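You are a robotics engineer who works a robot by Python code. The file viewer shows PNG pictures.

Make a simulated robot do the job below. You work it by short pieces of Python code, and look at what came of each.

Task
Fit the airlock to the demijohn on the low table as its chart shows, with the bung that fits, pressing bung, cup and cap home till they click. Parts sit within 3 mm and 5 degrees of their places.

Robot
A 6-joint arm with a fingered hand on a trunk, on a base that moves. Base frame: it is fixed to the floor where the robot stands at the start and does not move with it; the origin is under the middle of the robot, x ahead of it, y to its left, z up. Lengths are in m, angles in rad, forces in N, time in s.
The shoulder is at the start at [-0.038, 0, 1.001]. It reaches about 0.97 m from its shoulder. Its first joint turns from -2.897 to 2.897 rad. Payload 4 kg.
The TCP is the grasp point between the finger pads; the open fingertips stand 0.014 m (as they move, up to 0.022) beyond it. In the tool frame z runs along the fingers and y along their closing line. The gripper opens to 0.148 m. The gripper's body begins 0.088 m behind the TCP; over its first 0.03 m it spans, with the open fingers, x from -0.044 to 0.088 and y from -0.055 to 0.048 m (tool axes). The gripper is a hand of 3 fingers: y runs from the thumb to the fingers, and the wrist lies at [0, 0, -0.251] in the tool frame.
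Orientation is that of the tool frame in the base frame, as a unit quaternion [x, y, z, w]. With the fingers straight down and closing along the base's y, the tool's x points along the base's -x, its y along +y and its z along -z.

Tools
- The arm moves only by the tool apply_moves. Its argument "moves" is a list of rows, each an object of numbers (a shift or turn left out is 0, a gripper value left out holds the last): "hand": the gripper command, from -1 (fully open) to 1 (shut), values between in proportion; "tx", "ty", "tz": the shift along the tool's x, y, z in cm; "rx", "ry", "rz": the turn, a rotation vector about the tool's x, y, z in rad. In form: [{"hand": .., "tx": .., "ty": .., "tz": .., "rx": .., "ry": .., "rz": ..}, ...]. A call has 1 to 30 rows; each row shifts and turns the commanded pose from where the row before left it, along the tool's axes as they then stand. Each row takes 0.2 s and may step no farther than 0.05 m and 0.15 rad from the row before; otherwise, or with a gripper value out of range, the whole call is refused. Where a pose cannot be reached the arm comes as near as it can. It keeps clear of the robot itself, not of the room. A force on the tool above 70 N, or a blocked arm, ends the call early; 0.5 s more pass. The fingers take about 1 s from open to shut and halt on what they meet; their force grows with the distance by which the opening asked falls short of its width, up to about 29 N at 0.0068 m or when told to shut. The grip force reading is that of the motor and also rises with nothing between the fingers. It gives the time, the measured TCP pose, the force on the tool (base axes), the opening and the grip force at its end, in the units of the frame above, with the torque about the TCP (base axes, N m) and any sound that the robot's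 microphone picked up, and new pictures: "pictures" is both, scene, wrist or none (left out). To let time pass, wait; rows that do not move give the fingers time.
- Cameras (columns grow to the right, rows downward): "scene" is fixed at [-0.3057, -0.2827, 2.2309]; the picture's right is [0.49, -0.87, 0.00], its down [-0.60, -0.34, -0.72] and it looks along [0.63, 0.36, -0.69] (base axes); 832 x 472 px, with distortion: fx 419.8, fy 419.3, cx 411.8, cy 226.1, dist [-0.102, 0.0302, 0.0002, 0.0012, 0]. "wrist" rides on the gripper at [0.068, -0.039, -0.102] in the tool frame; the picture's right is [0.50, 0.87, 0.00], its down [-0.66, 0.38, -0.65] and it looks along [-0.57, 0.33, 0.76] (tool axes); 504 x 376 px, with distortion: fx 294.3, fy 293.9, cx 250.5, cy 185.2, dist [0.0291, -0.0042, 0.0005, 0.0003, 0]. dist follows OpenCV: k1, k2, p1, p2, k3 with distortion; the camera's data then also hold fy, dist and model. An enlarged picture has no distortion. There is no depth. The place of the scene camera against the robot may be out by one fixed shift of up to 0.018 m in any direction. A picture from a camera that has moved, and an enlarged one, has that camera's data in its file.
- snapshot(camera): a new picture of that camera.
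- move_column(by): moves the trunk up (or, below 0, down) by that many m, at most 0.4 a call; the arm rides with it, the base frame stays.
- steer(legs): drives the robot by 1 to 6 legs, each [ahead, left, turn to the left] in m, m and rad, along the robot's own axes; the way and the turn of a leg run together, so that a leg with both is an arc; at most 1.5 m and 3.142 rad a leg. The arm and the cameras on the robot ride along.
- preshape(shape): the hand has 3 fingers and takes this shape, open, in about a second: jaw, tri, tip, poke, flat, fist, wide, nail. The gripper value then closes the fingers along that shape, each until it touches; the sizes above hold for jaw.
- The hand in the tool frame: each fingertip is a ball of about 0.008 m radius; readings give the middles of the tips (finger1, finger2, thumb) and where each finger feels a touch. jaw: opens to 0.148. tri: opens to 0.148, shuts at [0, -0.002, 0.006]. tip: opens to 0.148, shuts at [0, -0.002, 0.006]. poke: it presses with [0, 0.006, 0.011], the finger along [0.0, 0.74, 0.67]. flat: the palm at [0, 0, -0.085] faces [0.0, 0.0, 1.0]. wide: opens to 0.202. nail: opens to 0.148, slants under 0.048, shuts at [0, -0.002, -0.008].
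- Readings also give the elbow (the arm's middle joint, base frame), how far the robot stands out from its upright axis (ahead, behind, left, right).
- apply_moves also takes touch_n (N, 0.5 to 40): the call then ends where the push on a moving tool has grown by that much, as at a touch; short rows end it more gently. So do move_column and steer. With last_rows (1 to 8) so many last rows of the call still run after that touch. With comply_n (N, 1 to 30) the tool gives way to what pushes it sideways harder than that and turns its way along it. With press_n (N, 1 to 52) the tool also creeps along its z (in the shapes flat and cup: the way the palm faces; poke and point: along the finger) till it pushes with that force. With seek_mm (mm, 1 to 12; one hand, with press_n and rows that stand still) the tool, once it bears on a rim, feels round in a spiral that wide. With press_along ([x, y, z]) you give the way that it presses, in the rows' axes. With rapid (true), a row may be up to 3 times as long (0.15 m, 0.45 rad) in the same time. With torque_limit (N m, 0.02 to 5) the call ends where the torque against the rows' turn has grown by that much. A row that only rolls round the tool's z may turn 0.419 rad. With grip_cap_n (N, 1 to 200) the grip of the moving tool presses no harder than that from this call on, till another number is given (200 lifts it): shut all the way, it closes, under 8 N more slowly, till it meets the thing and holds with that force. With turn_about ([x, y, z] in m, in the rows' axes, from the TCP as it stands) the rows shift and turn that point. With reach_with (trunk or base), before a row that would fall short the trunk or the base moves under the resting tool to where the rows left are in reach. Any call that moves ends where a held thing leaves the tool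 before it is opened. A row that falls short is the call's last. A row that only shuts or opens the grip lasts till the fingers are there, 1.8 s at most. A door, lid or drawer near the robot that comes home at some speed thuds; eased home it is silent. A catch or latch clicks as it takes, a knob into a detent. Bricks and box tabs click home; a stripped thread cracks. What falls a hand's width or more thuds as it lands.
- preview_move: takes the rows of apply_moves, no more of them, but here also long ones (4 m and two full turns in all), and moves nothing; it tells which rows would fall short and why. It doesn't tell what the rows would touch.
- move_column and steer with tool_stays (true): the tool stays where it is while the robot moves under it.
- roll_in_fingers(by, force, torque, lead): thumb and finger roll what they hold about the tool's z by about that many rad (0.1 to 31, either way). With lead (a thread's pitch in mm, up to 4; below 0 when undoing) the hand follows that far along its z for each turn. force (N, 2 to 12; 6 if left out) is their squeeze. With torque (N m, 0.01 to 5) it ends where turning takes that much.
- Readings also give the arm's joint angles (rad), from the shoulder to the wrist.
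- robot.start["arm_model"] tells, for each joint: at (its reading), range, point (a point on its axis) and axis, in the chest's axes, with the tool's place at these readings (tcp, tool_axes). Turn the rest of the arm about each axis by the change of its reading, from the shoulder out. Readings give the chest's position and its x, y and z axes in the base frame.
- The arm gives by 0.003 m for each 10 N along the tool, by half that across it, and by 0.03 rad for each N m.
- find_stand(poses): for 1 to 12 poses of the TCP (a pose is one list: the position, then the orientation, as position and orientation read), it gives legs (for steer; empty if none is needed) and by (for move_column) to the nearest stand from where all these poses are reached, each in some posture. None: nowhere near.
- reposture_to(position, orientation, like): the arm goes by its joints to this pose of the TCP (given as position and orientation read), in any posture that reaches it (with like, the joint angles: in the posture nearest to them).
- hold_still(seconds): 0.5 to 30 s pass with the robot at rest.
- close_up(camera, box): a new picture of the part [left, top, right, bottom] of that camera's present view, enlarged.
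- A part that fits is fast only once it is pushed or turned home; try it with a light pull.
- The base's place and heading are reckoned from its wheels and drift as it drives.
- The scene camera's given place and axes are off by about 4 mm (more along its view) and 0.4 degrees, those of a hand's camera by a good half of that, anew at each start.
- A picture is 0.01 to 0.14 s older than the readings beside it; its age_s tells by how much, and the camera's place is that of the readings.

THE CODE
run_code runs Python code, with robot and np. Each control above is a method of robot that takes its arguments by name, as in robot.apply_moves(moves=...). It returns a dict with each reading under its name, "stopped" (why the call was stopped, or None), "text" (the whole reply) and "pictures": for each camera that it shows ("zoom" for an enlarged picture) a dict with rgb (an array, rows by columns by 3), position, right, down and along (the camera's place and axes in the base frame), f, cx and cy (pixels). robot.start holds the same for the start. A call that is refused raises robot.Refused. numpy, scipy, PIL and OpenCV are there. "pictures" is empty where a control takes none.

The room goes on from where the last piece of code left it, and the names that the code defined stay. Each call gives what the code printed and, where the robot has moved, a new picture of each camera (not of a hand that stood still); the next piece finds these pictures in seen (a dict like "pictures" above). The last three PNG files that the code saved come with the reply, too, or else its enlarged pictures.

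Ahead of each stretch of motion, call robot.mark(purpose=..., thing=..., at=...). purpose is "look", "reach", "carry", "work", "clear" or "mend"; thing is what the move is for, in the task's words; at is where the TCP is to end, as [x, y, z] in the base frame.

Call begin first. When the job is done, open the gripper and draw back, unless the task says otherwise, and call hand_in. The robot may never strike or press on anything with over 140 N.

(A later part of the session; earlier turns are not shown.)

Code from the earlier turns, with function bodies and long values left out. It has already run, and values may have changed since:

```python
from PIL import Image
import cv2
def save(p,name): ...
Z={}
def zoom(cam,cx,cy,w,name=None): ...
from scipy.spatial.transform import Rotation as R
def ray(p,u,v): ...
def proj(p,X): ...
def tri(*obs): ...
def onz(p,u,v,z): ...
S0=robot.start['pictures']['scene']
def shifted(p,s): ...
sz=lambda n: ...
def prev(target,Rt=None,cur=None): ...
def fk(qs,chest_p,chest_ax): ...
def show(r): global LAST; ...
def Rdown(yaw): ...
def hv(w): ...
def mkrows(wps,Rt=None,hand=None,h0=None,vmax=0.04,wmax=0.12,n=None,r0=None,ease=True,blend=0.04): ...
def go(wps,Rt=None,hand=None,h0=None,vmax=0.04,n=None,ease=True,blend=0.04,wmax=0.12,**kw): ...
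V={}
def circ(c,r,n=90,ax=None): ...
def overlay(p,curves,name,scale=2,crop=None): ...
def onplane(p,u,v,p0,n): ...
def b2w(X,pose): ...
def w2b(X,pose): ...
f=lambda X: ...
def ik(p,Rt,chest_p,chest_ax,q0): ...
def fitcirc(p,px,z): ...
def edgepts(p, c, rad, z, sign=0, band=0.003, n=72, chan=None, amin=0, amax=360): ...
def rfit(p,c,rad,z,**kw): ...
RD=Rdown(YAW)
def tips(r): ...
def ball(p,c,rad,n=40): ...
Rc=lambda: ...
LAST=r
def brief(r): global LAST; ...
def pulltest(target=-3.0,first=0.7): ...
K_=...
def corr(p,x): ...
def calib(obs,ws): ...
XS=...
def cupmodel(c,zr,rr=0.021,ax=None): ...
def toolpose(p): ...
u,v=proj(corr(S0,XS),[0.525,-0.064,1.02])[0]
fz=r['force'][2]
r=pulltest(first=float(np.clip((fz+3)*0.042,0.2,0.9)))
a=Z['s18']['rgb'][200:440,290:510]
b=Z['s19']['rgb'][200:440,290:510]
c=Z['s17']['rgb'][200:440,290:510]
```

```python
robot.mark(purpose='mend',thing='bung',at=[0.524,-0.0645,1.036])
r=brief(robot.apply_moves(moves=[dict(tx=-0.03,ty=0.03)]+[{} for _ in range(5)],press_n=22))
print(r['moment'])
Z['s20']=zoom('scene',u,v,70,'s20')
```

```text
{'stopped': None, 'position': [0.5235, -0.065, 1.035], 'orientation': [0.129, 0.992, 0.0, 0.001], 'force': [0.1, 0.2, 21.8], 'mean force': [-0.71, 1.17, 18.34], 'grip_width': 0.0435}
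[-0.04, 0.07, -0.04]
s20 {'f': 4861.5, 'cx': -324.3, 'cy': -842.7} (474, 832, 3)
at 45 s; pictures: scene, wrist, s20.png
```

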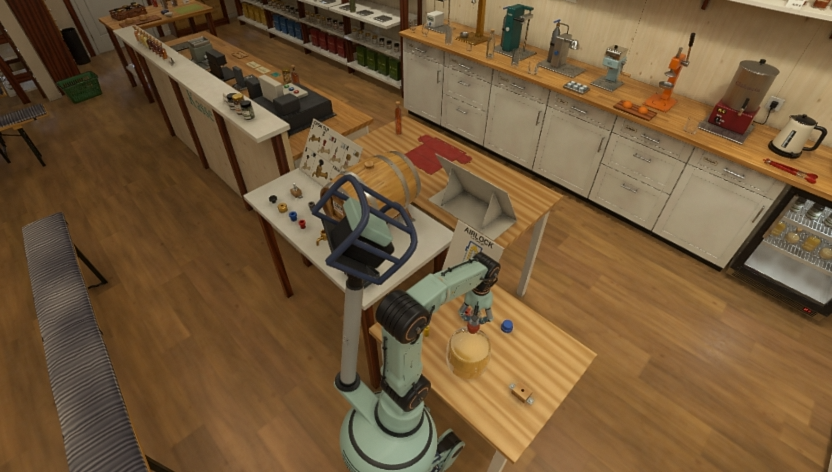

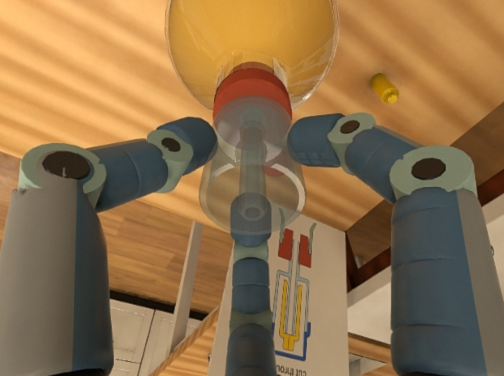

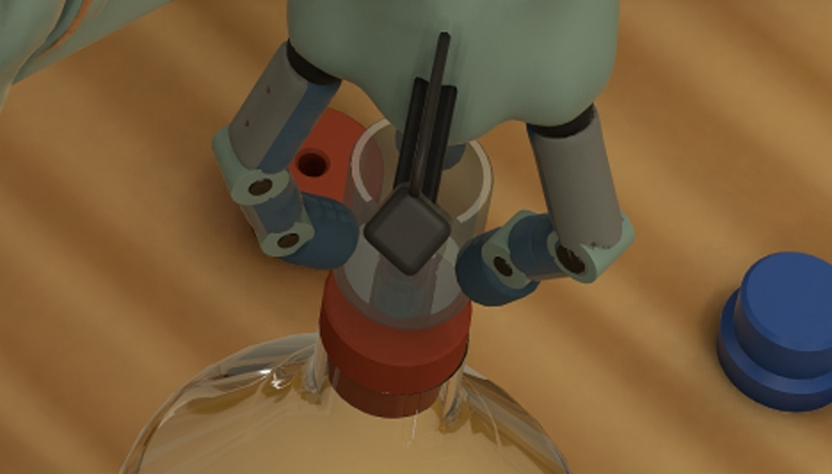

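```python
print(r['text'])
a=Z['s18']['rgb'][200:440,290:510];b=Z['s20']['rgb'][200:440,290:510];c=Z['s17']['rgb'][200:440,290:510]
Image.fromarray(cv2.resize(np.hstack([c,a,b]),None,fx=2,fy=2,interpolation=cv2.INTER_CUBIC)).save('cmp.png')
Z['v20b']=zoom('wrist',252,85,100,'v20b')
Z['v20']=zoom('wrist',250,150,220,'v20')
```

```text
clock: 45.1
position: [0.5235, -0.065, 1.035]
orientation: [0.129, 0.992, 0.0, 0.001]
force: [0.1, 0.2, 21.8]
mean force: [-0.71, 1.17, 18.34]
moment: [-0.04, 0.07, -0.04]
grip_width: 0.0435
gripper_force: 29.7
shape: jaw
fingertips: [[0.0221, 0.0131, 0.0029], [-0.0212, 0.011, 0.003], [0.0003, -0.0243, 0.0034]]
touch: [[0.019, 0.0106, 0.003], [-0.0173, 0.0111, 0.0037], [-0.0011, -0.0205, 0.0044]]
joint angles: [0.0, -0.309, 0.0, 2.059, -0.002, 1.192, -1.569]
elbow: [0.1988, 0.0211, 1.3784]
joints allow a turn about the tool's z of: [4.538, -1.396]
trunk travel left (down, up): [-0.15, 0.167]
robot x, y, heading: [0.243, 0.0079, -0.257]
stands out: [0.356, 0.316, 0.358, 0.26]
chest position: [0.1743, 0.0274, 1.0058]
chest axes: [[0.9484, -0.25, -0.1952], [0.2548, 0.967, -0.0001], [0.1888, -0.0497, 0.9808]]
v20b {'f': 1486.3, 'cx': 244.3, 'cy': 692.7} (376, 504, 3)
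v20 {'f': 675.8, 'cx': 253.1, 'cy': 268.5} (376, 504, 3)
at 45 s; pictures: cmp.png, v20b.png, v20.png
```

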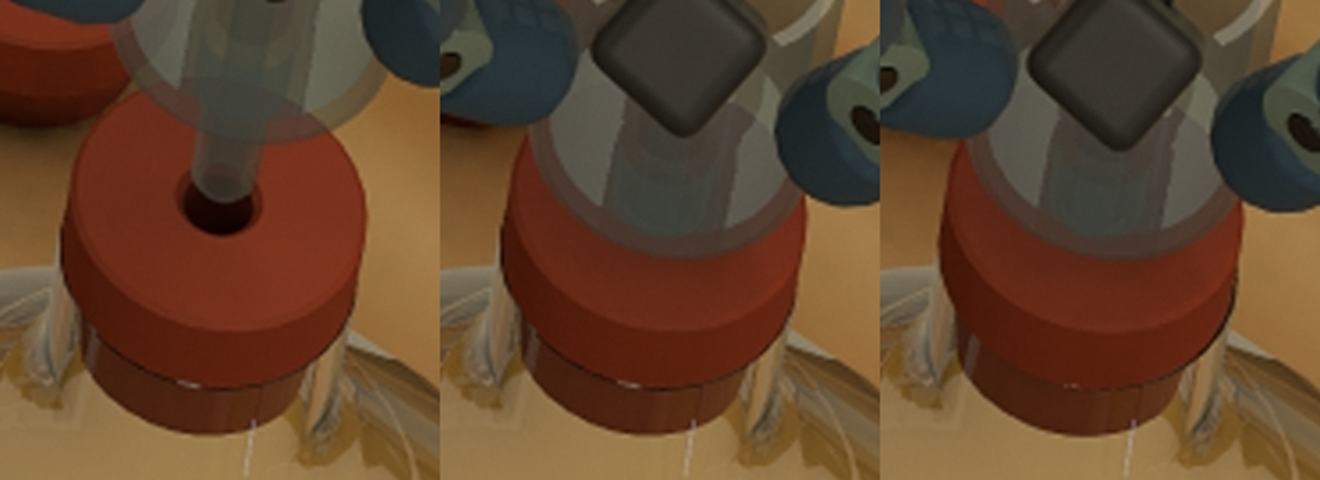

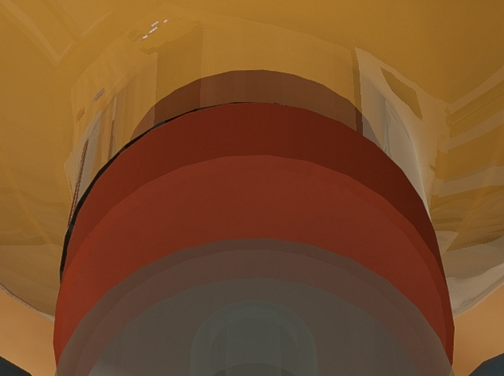

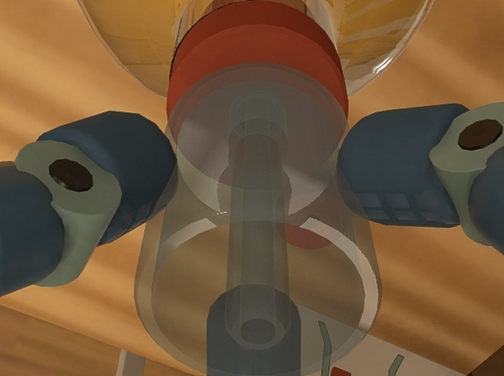

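```python
r=brief(robot.apply_moves(moves=[dict(tx=0.0,ty=-0.02)]+[{} for _ in range(4)],press_n=32))
print(r['moment'],r['fingertips'])
Z['v21b']=zoom('wrist',252,85,100,'v21b')
```

```text
{'stopped': None, 'position': [0.5236, -0.0645, 1.0348], 'orientation': [0.129, 0.992, 0.0, 0.001], 'force': [-0.8, 0.1, 30.8], 'mean force': [-0.58, 0.16, 30.37], 'grip_width': 0.0442}
[-0.04, 0.11, -0.04] [[0.0221, 0.0131, 0.0029], [-0.0212, 0.011, 0.003], [0.0003, -0.0243, 0.0034]]
v21b {'f': 1486.3, 'cx': 244.3, 'cy': 692.7} (376, 504, 3)
at 46 s; pictures: scene, wrist, v21b.png
```

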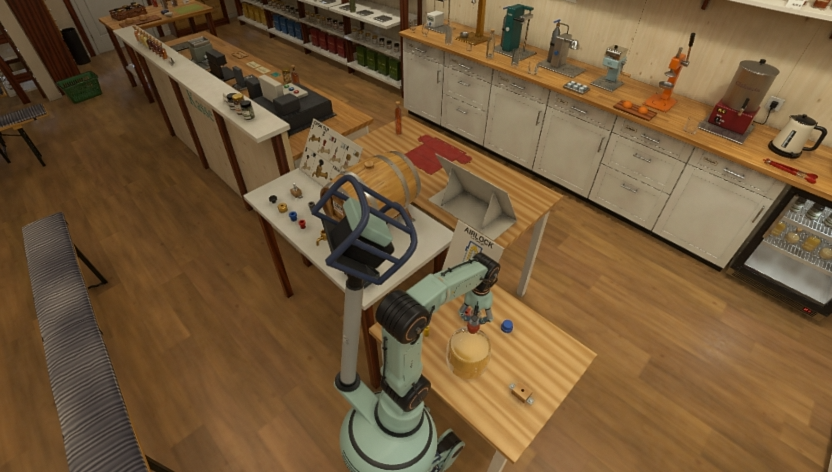

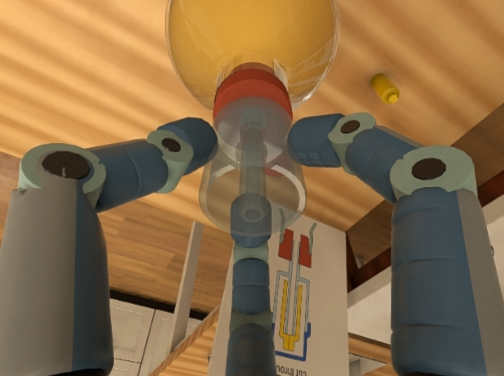

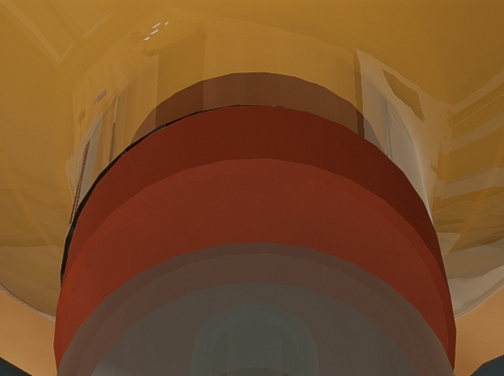

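```python
robot.mark(purpose='mend',thing='bung',at=[0.524,-0.065,1.048])
r=brief(robot.apply_moves(moves=[dict(tz=-0.4),dict(tz=-0.6),dict(tz=-0.5),dict(tz=-0.6),dict(tz=-0.4)]))
Z['v22b']=zoom('wrist',252,85,100,'v22b')
Z['s22']=zoom('scene',u,v,70,'s22')
```

```text
{'stopped': None, 'position': [0.5231, -0.0649, 1.0456], 'orientation': [0.128, 0.992, 0.001, -0.002], 'force': [-0.1, 1.4, -1.1], 'grip_width': 0.0438}
v22b {'f': 1486.3, 'cx': 244.3, 'cy': 692.7} (376, 504, 3)
s22 {'f': 4861.5, 'cx': -324.3, 'cy': -842.7} (474, 832, 3)
at 48 s; pictures: scene, wrist, v22b.png, s22.png
```

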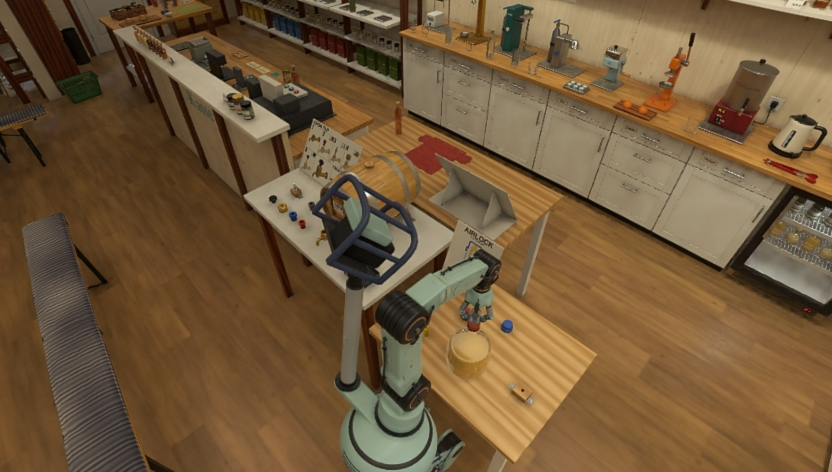

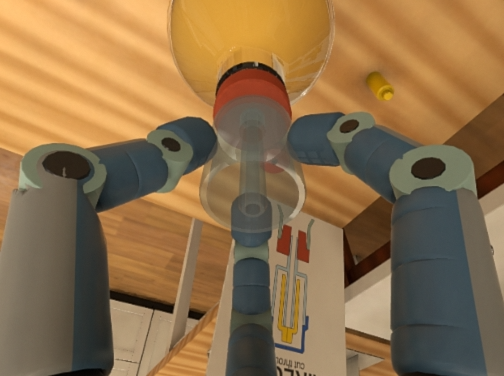

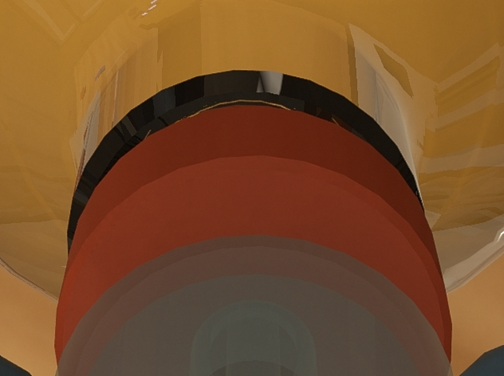

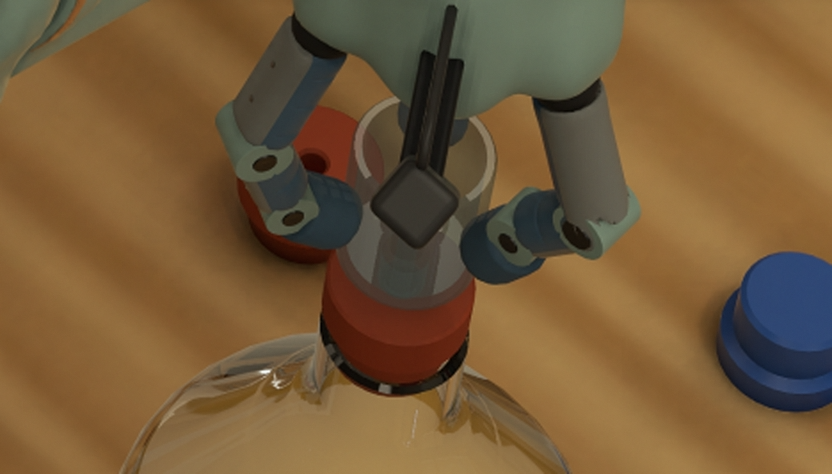

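```python
robot.mark(purpose='mend',thing='bung',at=[0.524,-0.065,1.035])
r=brief(robot.apply_moves(moves=[dict(tx=-0.025,ty=-0.04,tz=0.4),dict(tz=0.4)]))
r=brief(robot.apply_moves(moves=[{} for _ in range(6)],press_n=24))
Z['v23b']=zoom('wrist',252,85,100,'v23b')
Z['s23']=zoom('scene',u,v,70,'s23')
```

```text
{'stopped': None, 'position': [0.522, -0.0649, 1.0391], 'orientation': [0.128, 0.992, 0.001, -0.001], 'force': [-0.5, 0.3, -0.8], 'grip_width': 0.0438}
{'stopped': None, 'position': [0.5235, -0.0647, 1.0341], 'orientation': [0.128, 0.992, -0.001, 0.001], 'force': [0.2, 1.0, 23.1], 'mean force': [0.51, 0.66, 16.37], 'grip_width': 0.0439}
v23b {'f': 1486.3, 'cx': 244.3, 'cy': 692.7} (376, 504, 3)
s23 {'f': 4861.5, 'cx': -324.3, 'cy': -842.7} (474, 832, 3)
at 50 s; pictures: scene, wrist, v23b.png, s23.png
```

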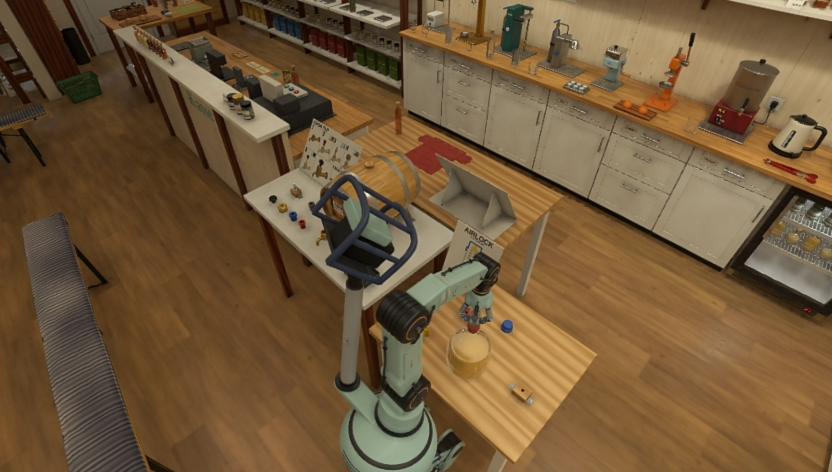

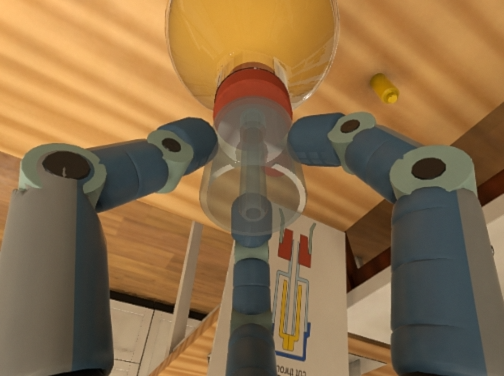

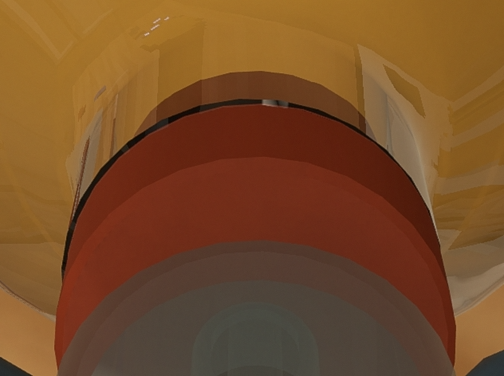

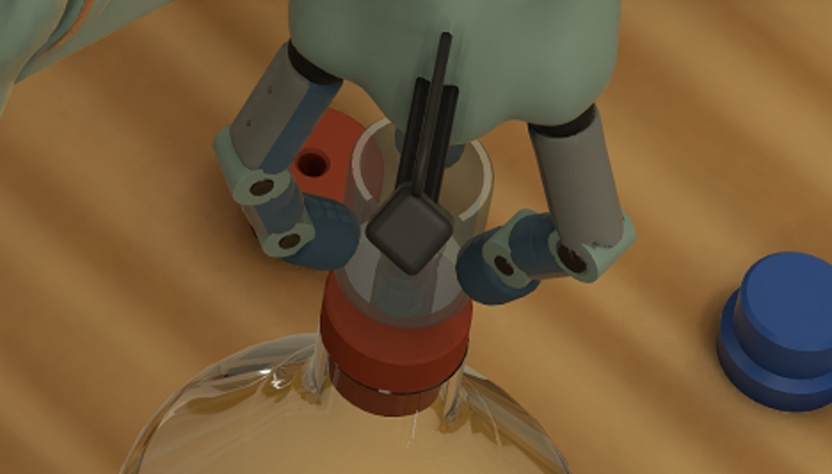

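```python
print(r['text'])
ims=[Z[k]['rgb'][270:430,305:490] for k in ('s17','s18','s20','s23')]
Image.fromarray(cv2.resize(np.vstack([np.hstack(ims[:2]),np.hstack(ims[2:])]),None,fx=3,fy=3,interpolation=cv2.INTER_CUBIC)).save('cmp.png')
def redge(im):
    im=im.astype(float);out=[]
    g=im[...,1]
    for row in (305,315,325):
        l=np.gradient(cv2.GaussianBlur(g,(0,0),1)[row,312:332]);rr=np.gradient(cv2.GaussianBlur(g,(0,0),1)[row,460:482])
        wl=np.clip(-l,0,None)**2;wr=np.clip(rr,0,None)**2
        out.append((round(312+(wl*np.arange(20)).sum()/wl.sum(),2),round(460+(wr*np.arange(22)).sum()/wr.sum(),2)))
    b=np.gradient(cv2.GaussianBlur(g,(0,0),1)[405:428,385:400].mean(1));w=np.clip(b,0,None)**2
    return out,round(405+(w*np.arange(23)).sum()/w.sum(),2)
for k in ('s17','s18','s19','s20','s23'): print(k,redge(Z[k]['rgb']))
```

```text
clock: 49.8
position: [0.5235, -0.0647, 1.0341]
orientation: [0.128, 0.992, -0.001, 0.001]
force: [0.2, 1.0, 23.1]
mean force: [0.51, 0.66, 16.37]
moment: [-0.01, 0.1, -0.01]
grip_width: 0.0439
gripper_force: 29.1
shape: jaw
fingertips: [[0.0215, 0.0128, 0.0029], [-0.0209, 0.0126, 0.0035], [0.0003, -0.0243, 0.0034]]
touch: [[0.019, 0.0101, 0.0027], [-0.0171, 0.0106, 0.0035], [-0.0009, -0.0196, 0.0048]]
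joint angles: [0.002, -0.307, 0.0, 2.059, 0.0, 1.19, -1.573]
elbow: [0.2015, 0.0214, 1.3783]
joints allow a turn about the tool's z of: [4.538, -1.396]
trunk travel left (down, up): [-0.15, 0.167]
robot x, y, heading: [0.243, 0.0079, -0.257]
stands out: [0.357, 0.316, 0.358, 0.26]
chest position: [0.1744, 0.0269, 1.0069]
chest axes: [[0.9484, -0.25, -0.1952], [0.2549, 0.967, -0.0001], [0.1888, -0.0497, 0.9808]]
s17 ([(np.float64(321.92), np.float64(473.12)), (np.float64(319.54), np.float64(472.64)), (np.float64(319.63), np.float64(471.27))], np.float64(417.19))
s18 ([(np.float64(321.96), np.float64(473.07)), (np.float64(319.55), np.float64(472.6)), (np.float64(319.65), np.float64(471.26))], np.float64(417.19))
s19 ([(np.float64(321.19), np.float64(473.2)), (np.float64(319.59), np.float64(472.1)), (np.float64(319.63), np.float64(470.12))], np.float64(411.61))
s20 ([(np.float64(320.9), np.float64(471.31)), (np.float64(319.41), np.float64(470.95)), (np.float64(318.94), np.float64(469.7))], np.float64(417.83))
s23 ([(np.float64(321.24), np.float64(472.3)), (np.float64(319.67), np.float64(471.72)), (np.float64(319.7), np.float64(470.26))], np.float64(416.43))
at 50 s; pictures: cmp.png
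```

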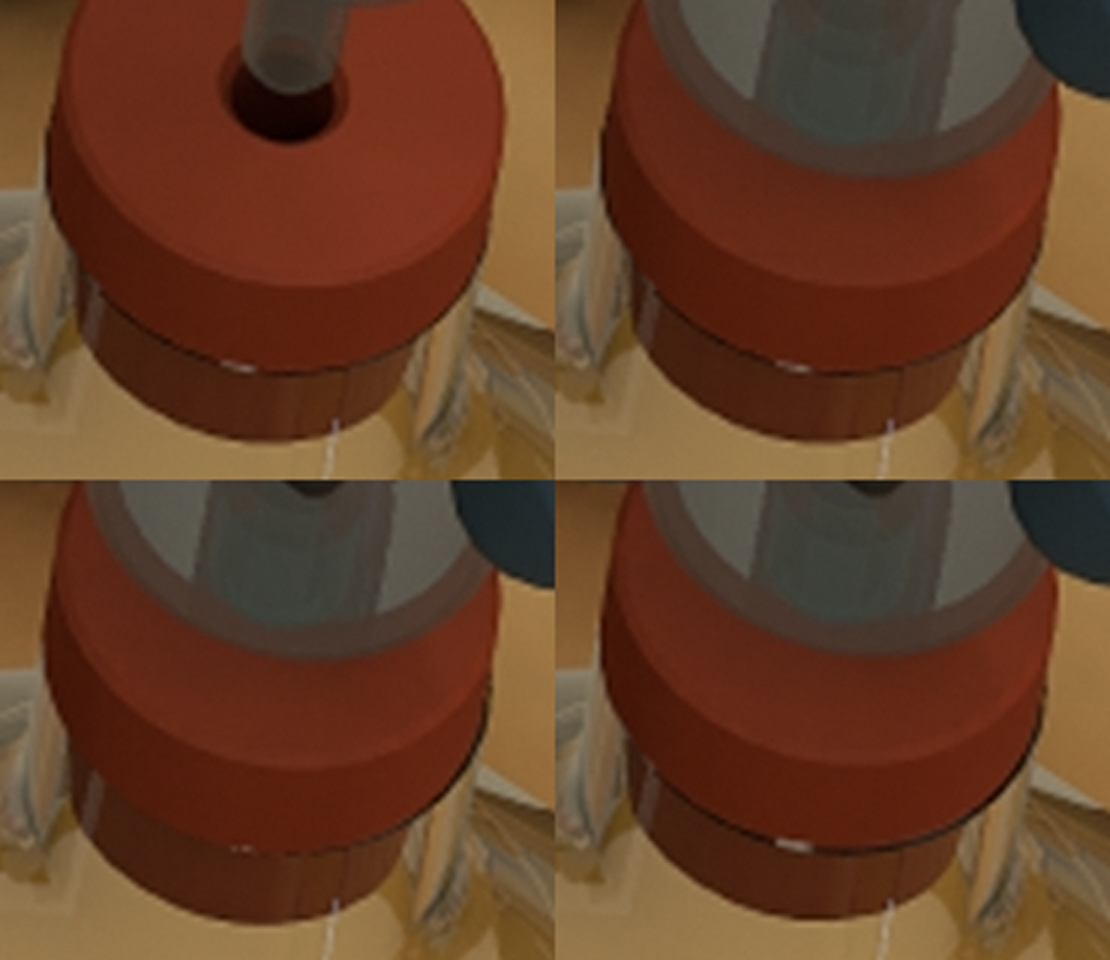

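```python
robot.mark(purpose='mend',thing='bung',at=[0.5238,-0.0648,0.987])
r=brief(robot.apply_moves(moves=[dict(tz=-0.45),dict(tz=-0.4),dict(hand=hv(0.060))]))
dz=LAST['position'][2]-0.987
r=brief(robot.apply_moves(moves=[dict(tz=dz*100*w) for w in (0.2,0.3,0.3,0.2)],touch_n=6))
Z['v24']=zoom('wrist',250,200,300,'v24')
Z['s24']=zoom('scene',u,v,70,'s24')
```

```text
{'stopped': None, 'position': [0.5233, -0.0647, 1.0337], 'orientation': [0.128, 0.992, -0.001, 0.001], 'force': [0.4, -0.5, -0.2], 'grip_width': 0.0592}
{'stopped': None, 'position': [0.5231, -0.0652, 0.9874], 'orientation': [0.128, 0.992, -0.001, 0.001], 'force': [-0.3, 0.2, -0.8], 'grip_width': 0.0592}
v24 {'f': 496.4, 'cx': 252.9, 'cy': 163.5} (376, 504, 3)
s24 {'f': 4861.5, 'cx': -324.3, 'cy': -842.7} (474, 832, 3)
at 54 s; pictures: scene, wrist, v24.png, s24.png
```

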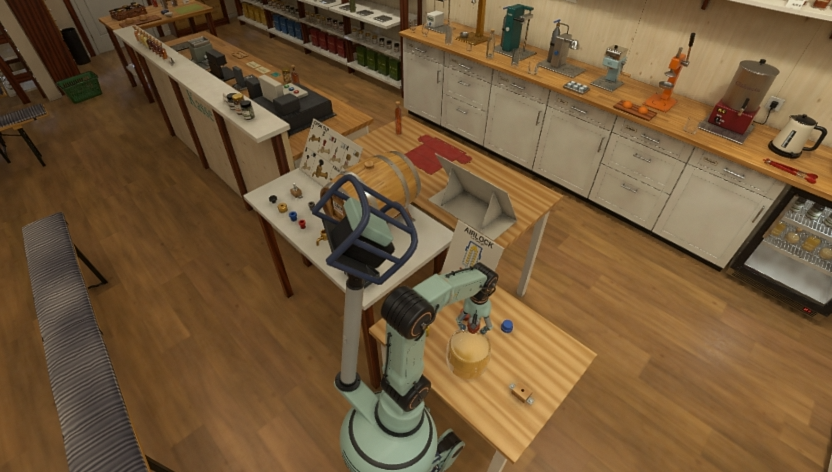

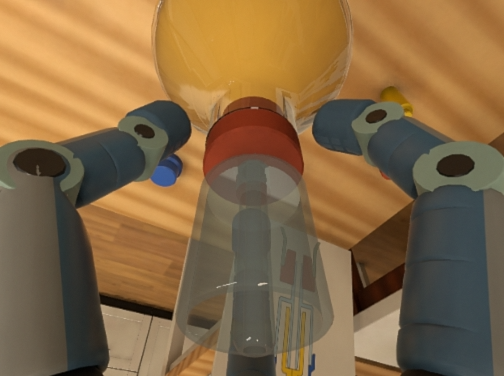

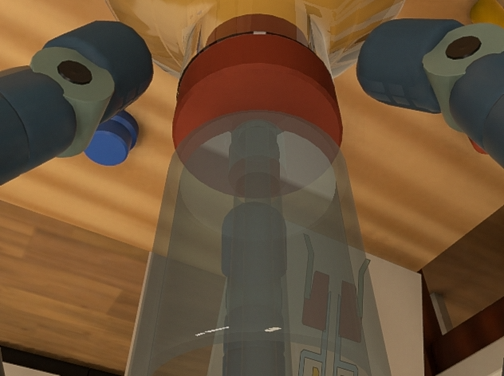

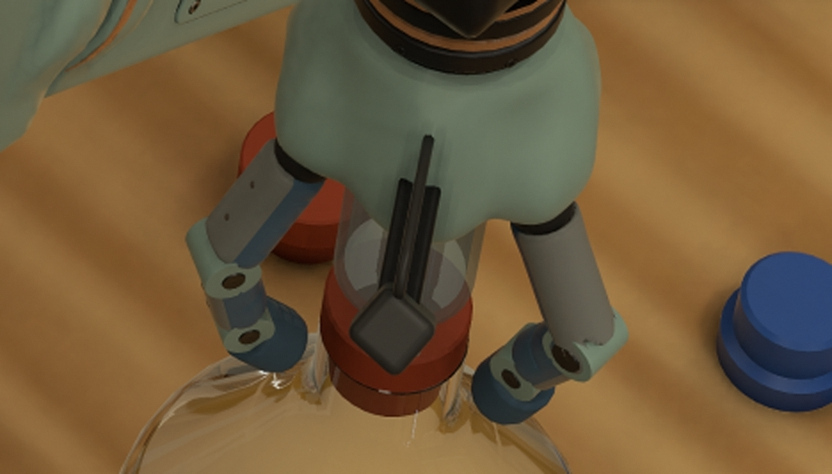

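```python
r=brief(robot.apply_moves(moves=[dict(tx=0.0,ty=0.06,tz=0.1,hand=hv(0.048)),dict(hand=hv(0.040)),dict(hand=1.0)]))
print(r['fingertips'],r.get('touch'))
r=brief(robot.apply_moves(moves=[{} for _ in range(6)],press_n=24))
Z['s25']=zoom('scene',u,v,70,'s25');print(redge(Z['s25']['rgb']))
```

```text
{'stopped': None, 'position': [0.5247, -0.0652, 0.9868], 'orientation': [0.128, 0.992, -0.002, 0.001], 'force': [-0.7, -1.5, -0.5], 'mean force': [-0.69, -0.11, 0.49], 'grip_width': 0.0415}
[[0.024, 0.0132, 0.0051], [-0.0214, 0.0126, 0.0038], [-0.0005, -0.0264, 0.0042]] [[0.0196, 0.0108, 0.0054], [-0.0178, 0.0127, 0.0044], [-0.0009, -0.0212, 0.0048]]
{'stopped': None, 'position': [0.5228, -0.0657, 0.9832], 'orientation': [0.128, 0.992, -0.001, 0.005], 'force': [-4.4, -2.1, 23.9], 'mean force': [-2.92, -1.92, 18.22], 'grip_width': 0.043, 'heard': 'snap'}
s25 {'f': 4861.5, 'cx': -324.3, 'cy': -842.7} (474, 832, 3)
([(np.float64(322.69), np.float64(473.22)), (np.float64(326.37), np.float64(472.76)), (np.float64(328.51), np.float64(471.18))], np.float64(417.15))
at 56 s; pictures: scene, wrist, s25.png
```

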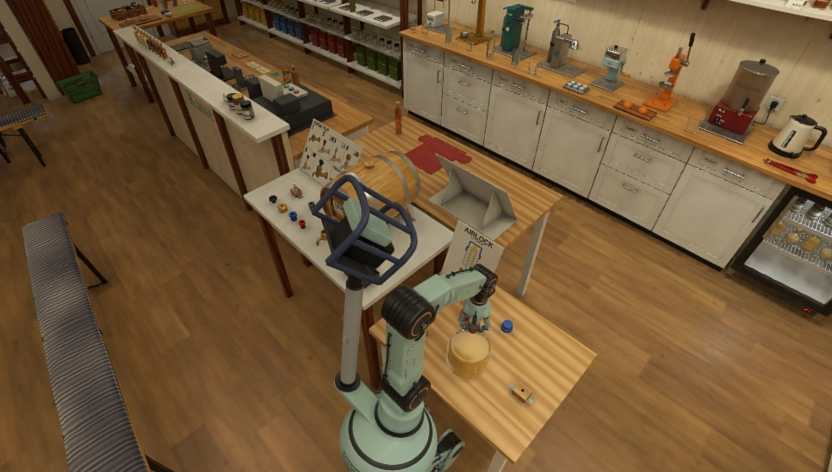

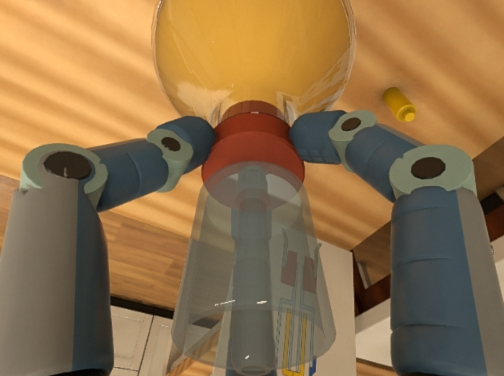

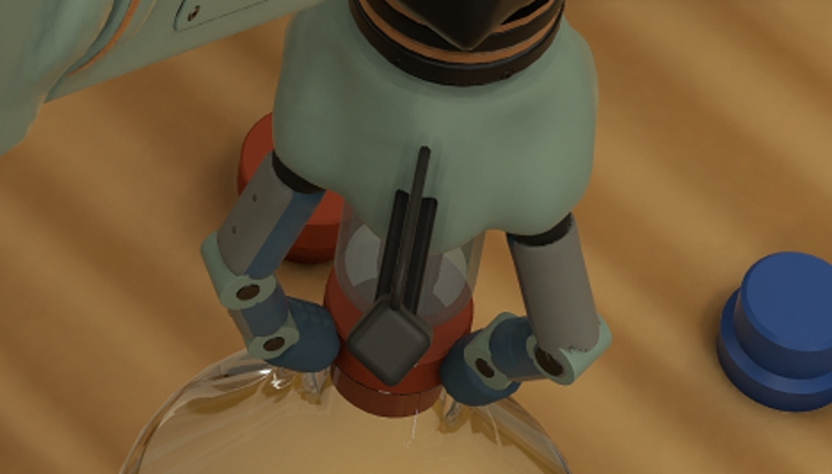

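```python
print(onz(V[7],385,88,0.765),K_['bell'])
robot.mark(purpose='clear',thing='bung',at=[0.524,-0.065,1.10])
r=brief(robot.apply_moves(moves=[dict(tz=-0.35),dict(tz=-0.3),dict(hand=hv(0.070))]))
Z['s26']=zoom('scene',u,v,70);print(redge(Z['s26']['rgb']))
robot.mark(purpose='reach',thing='yellow bell',at=[0.563,0.137,0.756])
rows=mkrows([[0.5235,-0.065,1.125],[0.56,0.132,1.09],[0.562,0.137,0.81]],RD,blend=0.06)
n=len(rows)
for i,row in enumerate(rows):
    row['hand']=hv(0.070+(0.046-0.070)*np.clip((i-0.45*n)/(0.35*n),0,1))
r=brief(robot.apply_moves(moves=rows,pictures='both'))
Z['v27']=zoom('wrist',250,105,130,'v27')
Z['s27']=zoom('scene',u,v,70,'s27');print(redge(Z['s27']['rgb']))
```

```text
[0.5591 0.1327 0.765 ] [0.5631 0.1382 0.765 ]
{'stopped': None, 'position': [0.523, -0.0652, 0.9813], 'orientation': [0.128, 0.992, -0.001, 0.001], 'force': [0.2, -0.4, 0.4], 'grip_width': 0.0701}
None {'f': 4861.5, 'cx': -324.3, 'cy': -842.7} (474, 832, 3)
([(np.float64(321.99), np.float64(473.2)), (np.float64(319.57), np.float64(472.8)), (np.float64(319.66), np.float64(471.23))], np.float64(417.18))
{'stopped': None, 'position': [0.5615, 0.1378, 0.8101], 'orientation': [0.13, 0.992, 0.002, -0.001], 'force': [0.4, 0.6, -0.8], 'grip_width': 0.0457}
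v27 {'f': 1142.7, 'cx': 254.0, 'cy': 498.7} (376, 504, 3)
s27 {'f': 4861.5, 'cx': -324.3, 'cy': -842.7} (474, 832, 3)
([(np.float64(321.95), np.float64(473.22)), (np.float64(319.58), np.float64(472.82)), (np.float64(319.65), np.float64(471.29))], np.float64(417.2))
at 62 s; pictures: scene, wrist, v27.png, s27.png
```

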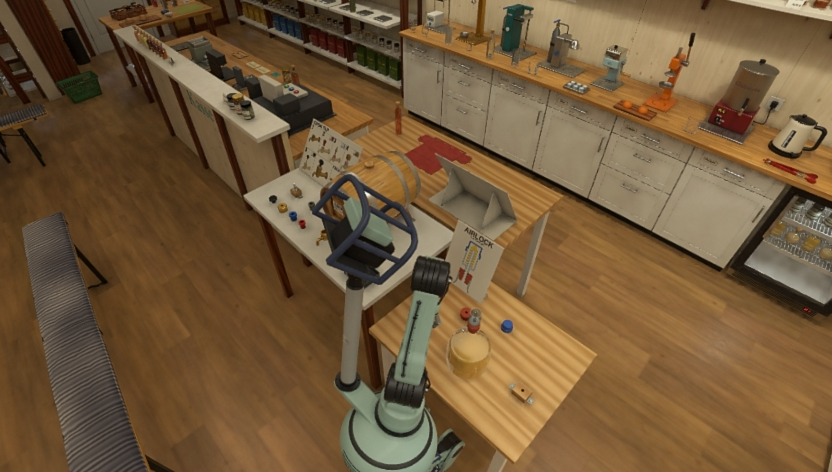

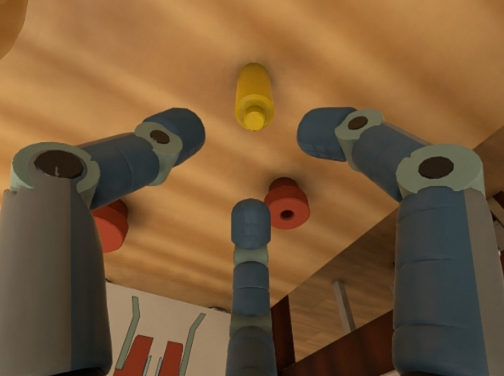

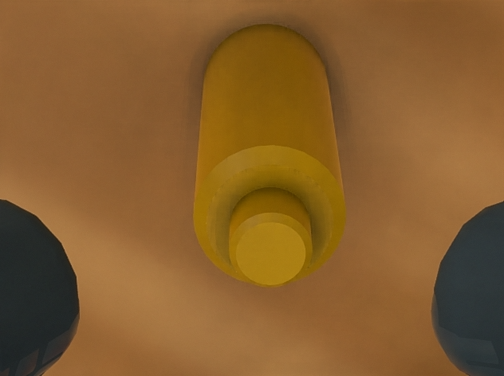

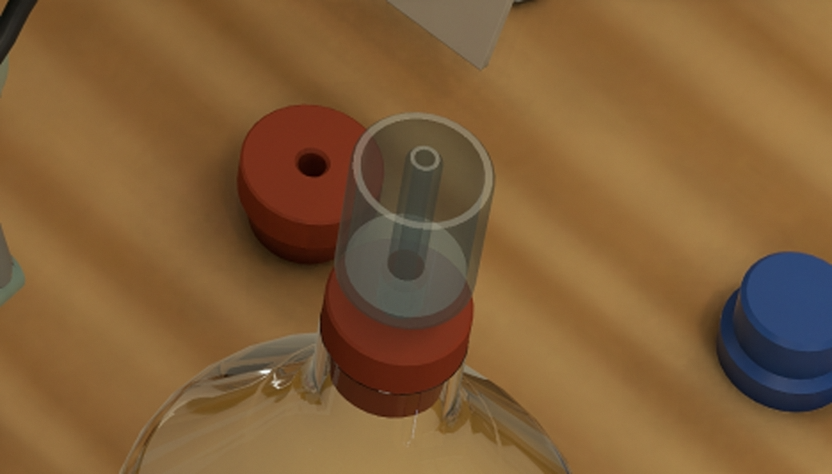

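```python
p=Z['v27']
print(tri((p,271,253),(Z['v3b'],413,110)))
t,A=toolpose(p);print(t,A.as_quat())
def bellmodel(c,zt,ax=None):
    ax=ax or R.identity();o=np.r_[c[:2],zt]
    return [circ(o+ax.apply([0,0,dz]),q,n=n,ax=ax) for dz,q,n in [(0,0.005,30),(-0.009,0.006,30),(-0.009,0.0095,40),(-0.011,0.0115,50),(-0.062,0.0115,50)]]
for z in (0.763,0.7655,0.768):
    c=onz(p,271,253,z);print(z,c,A.inv().apply(c-t),fitcirc(p,[(193,213),(347,210),(270,145),(215,163),(325,163)],z-0.011),fitcirc(p,[(206,73),(326,72),(266,24),(228,37),(305,37)],z-0.062))
c=onz(p,271,253,0.7655)
overlay(p,bellmodel(c,0.7655),'o')
```

```text
(array([0.5654, 0.1426, 0.7582]), [0.001, 0.001])
[0.5615 0.1396 0.8098] [ 0.129   0.9916  0.0016 -0.0025]
0.763 [0.5638 0.1424 0.763 ] [-0.0017  0.0032  0.0468] (array([0.5638, 0.1424, 0.0118]), np.float64(0.00023914640589008454)) (array([0.5631, 0.1423, 0.0114]), np.float64(4.8686574858574846e-05))
0.7655 [0.5625 0.142  0.7655] [-0.0006  0.0025  0.0443] (array([0.5626, 0.142 , 0.0116]), np.float64(0.0002354120775717363)) (array([0.5622, 0.142 , 0.0113]), np.float64(4.8109992986485745e-05))
0.768 [0.5612 0.1416 0.768 ] [0.0006 0.0017 0.0419] (array([0.5614, 0.1417, 0.0114]), np.float64(0.0002316777491974207)) (array([0.5613, 0.1417, 0.0111]), np.float64(4.753341111142159e-05))
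at 62 s; pictures: o.png
```

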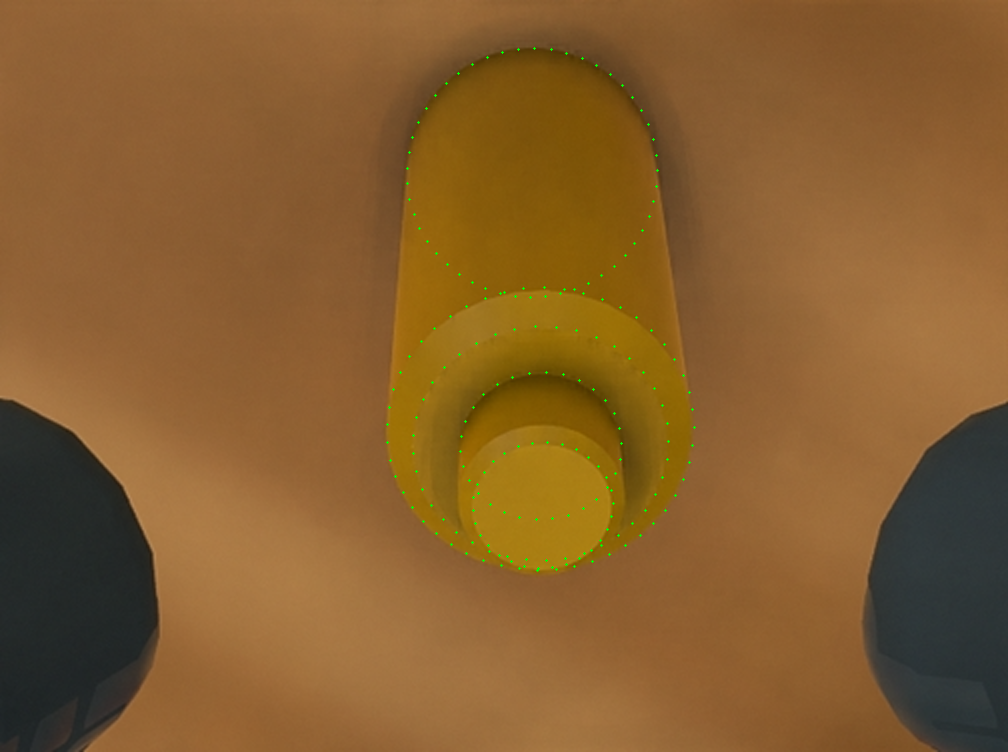

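```python
r=brief(robot.apply_moves(moves=[dict(tx=0.03,ty=0.05,tz=1.2,hand=hv(0.042)),dict(tx=0.04,ty=0.06,tz=1.9,hand=hv(0.038)),dict(tx=0.02,ty=0.04,tz=1.5,hand=hv(0.035)),dict(tz=0.75)]))
print(r['fingertips'])
Z['v28']=p=zoom('wrist',250,160,170,'v28')
t,A=toolpose(p);print(t,A.as_quat())
overlay(p,bellmodel(t+A.apply([-0.0016,0.001,0]),0.7655),'o')
```

```text
{'stopped': None, 'position': [0.562, 0.1392, 0.7562], 'orientation': [0.13, 0.992, 0.001, -0.001], 'force': [-0.1, -0.5, 0.0], 'grip_width': 0.0344}
[[0.0222, 0.012, 0.0064], [-0.0216, 0.0121, 0.006], [0.0, -0.0254, 0.0051]]
v28 {'f': 874.0, 'cx': 253.3, 'cy': 262.7} (376, 504, 3)
[0.5613 0.1397 0.7566] [ 0.1278  0.9918  0.0015 -0.0019]
at 63 s; pictures: scene, wrist, v28.png, o.png
```

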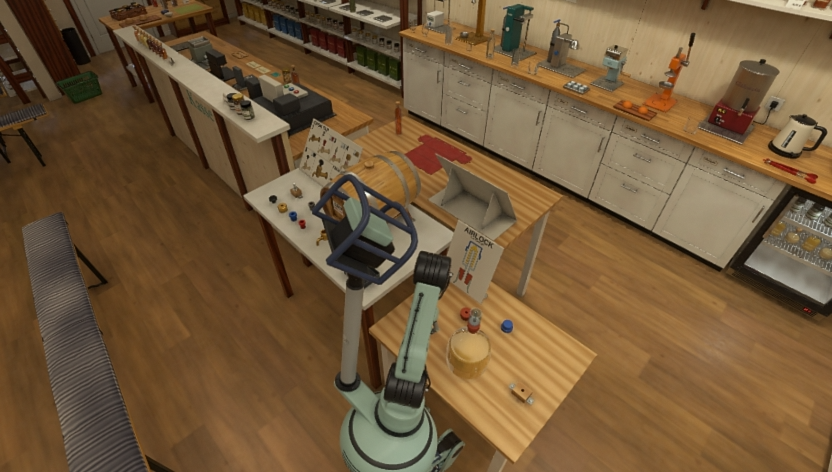

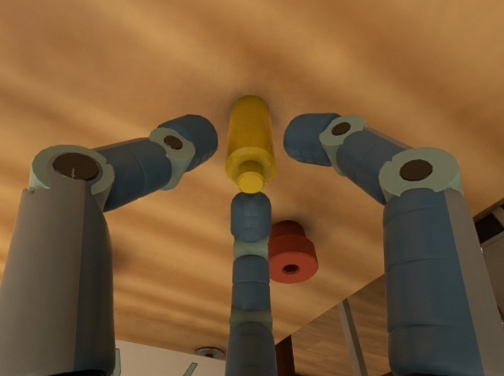

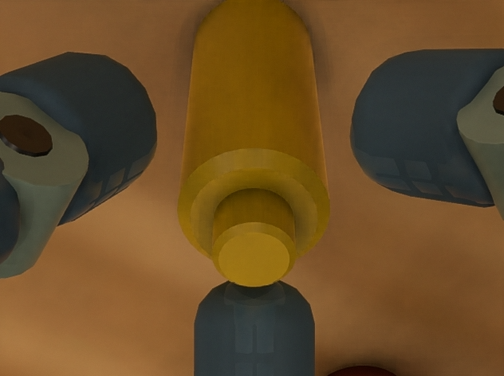

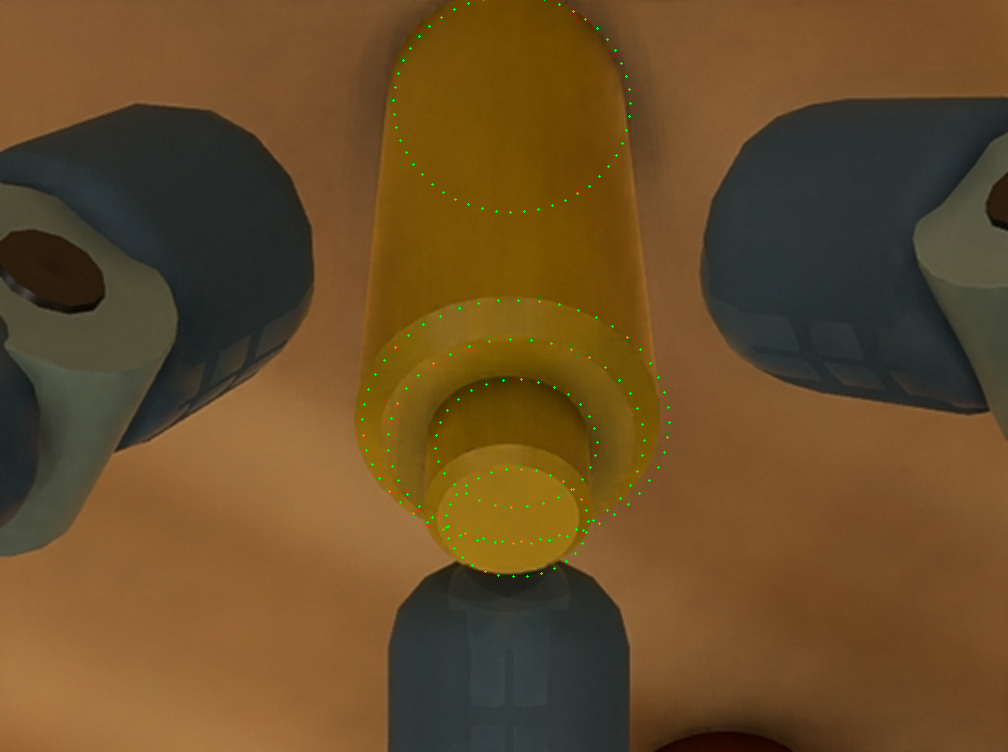

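```python
r=brief(robot.apply_moves(moves=[dict(hand=1.0)],grip_cap_n=7))
print(r['fingertips'],r.get('touch'),r['gripper_force'])
Z['v29']=p=zoom('wrist',250,145,170,'v29')
```

```text
{'stopped': None, 'position': [0.562, 0.1392, 0.7563], 'orientation': [0.13, 0.992, 0.001, -0.001], 'force': [0.6, -0.5, 0.3], 'mean force': [-0.17, 0.1, 0.15], 'grip_width': 0.019}
[[0.0143, 0.0082, 0.0056], [-0.0154, 0.0093, 0.0055], [0.0001, -0.0165, 0.0052]] [[0.009, 0.0056, 0.0057], [-0.0108, 0.0053, 0.0054], [-0.0007, -0.0121, 0.0061]] 7.0
v29 {'f': 874.6, 'cx': 253.5, 'cy': 307.2} (376, 504, 3)
at 65 s; pictures: scene, wrist, v29.png
```

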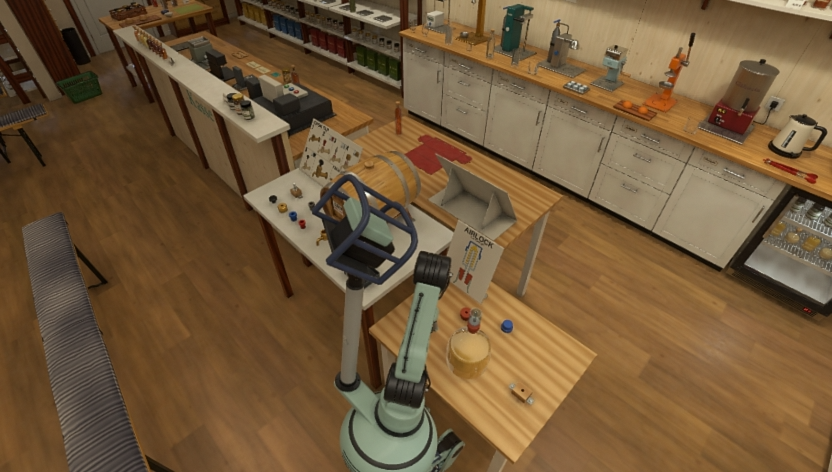

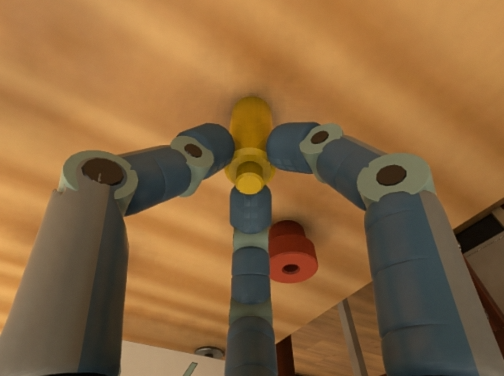

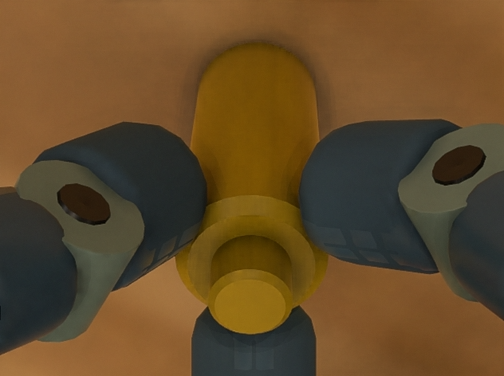

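```python
robot.mark(purpose='carry',thing='yellow bell',at=[0.524,-0.065,1.068])
r=go([[0.56,0.135,1.15],[0.528,-0.04,1.155],[0.524,-0.0645,1.135]],RD,pictures='both',blend=0.09)
Z['v30']=zoom('wrist',250,125,170,'v30')
Z['v30b']=zoom('wrist',251,85,90,'v30b')
u2,v2=proj(corr(S0,XS),[0.525,-0.064,1.06])[0]
Z['s30']=zoom('scene',u2,v2,70,'s30')
```

```text
clock: 68.5
position: [0.5241, -0.0633, 1.1368]
orientation: [0.129, 0.992, 0.002, -0.001]
force: [-0.6, -0.5, -0.7]
moment: [0.02, 0.08, -0.01]
grip_width: 0.0192
gripper_force: 7.4
fingertips: [[0.014, 0.0081, 0.0055], [-0.0155, 0.0079, 0.0057], [0.0001, -0.0165, 0.0052]]
touch: [[0.0087, 0.0043, 0.0058], [-0.0107, 0.0056, 0.0052], [-0.0015, -0.0116, 0.0062]]
joint angles: [0.002, -0.337, 0.0, 1.792, 0.003, 1.492, -1.573]
elbow: [0.1887, 0.0253, 1.3772]
joints allow a turn about the tool's z of: [4.538, -1.396]
robot x, y, heading: [0.243, 0.0079, -0.257]
v30 {'f': 874.3, 'cx': 253.5, 'cy': 366.4} (376, 504, 3)
v30b {'f': 1650.4, 'cx': 249.2, 'cy': 748.4} (376, 504, 3)
s30 {'f': 4872.6, 'cx': -340.5, 'cy': -765.5} (474, 832, 3)
at 68 s; pictures: scene, wrist, v30.png, v30b.png, s30.png
```

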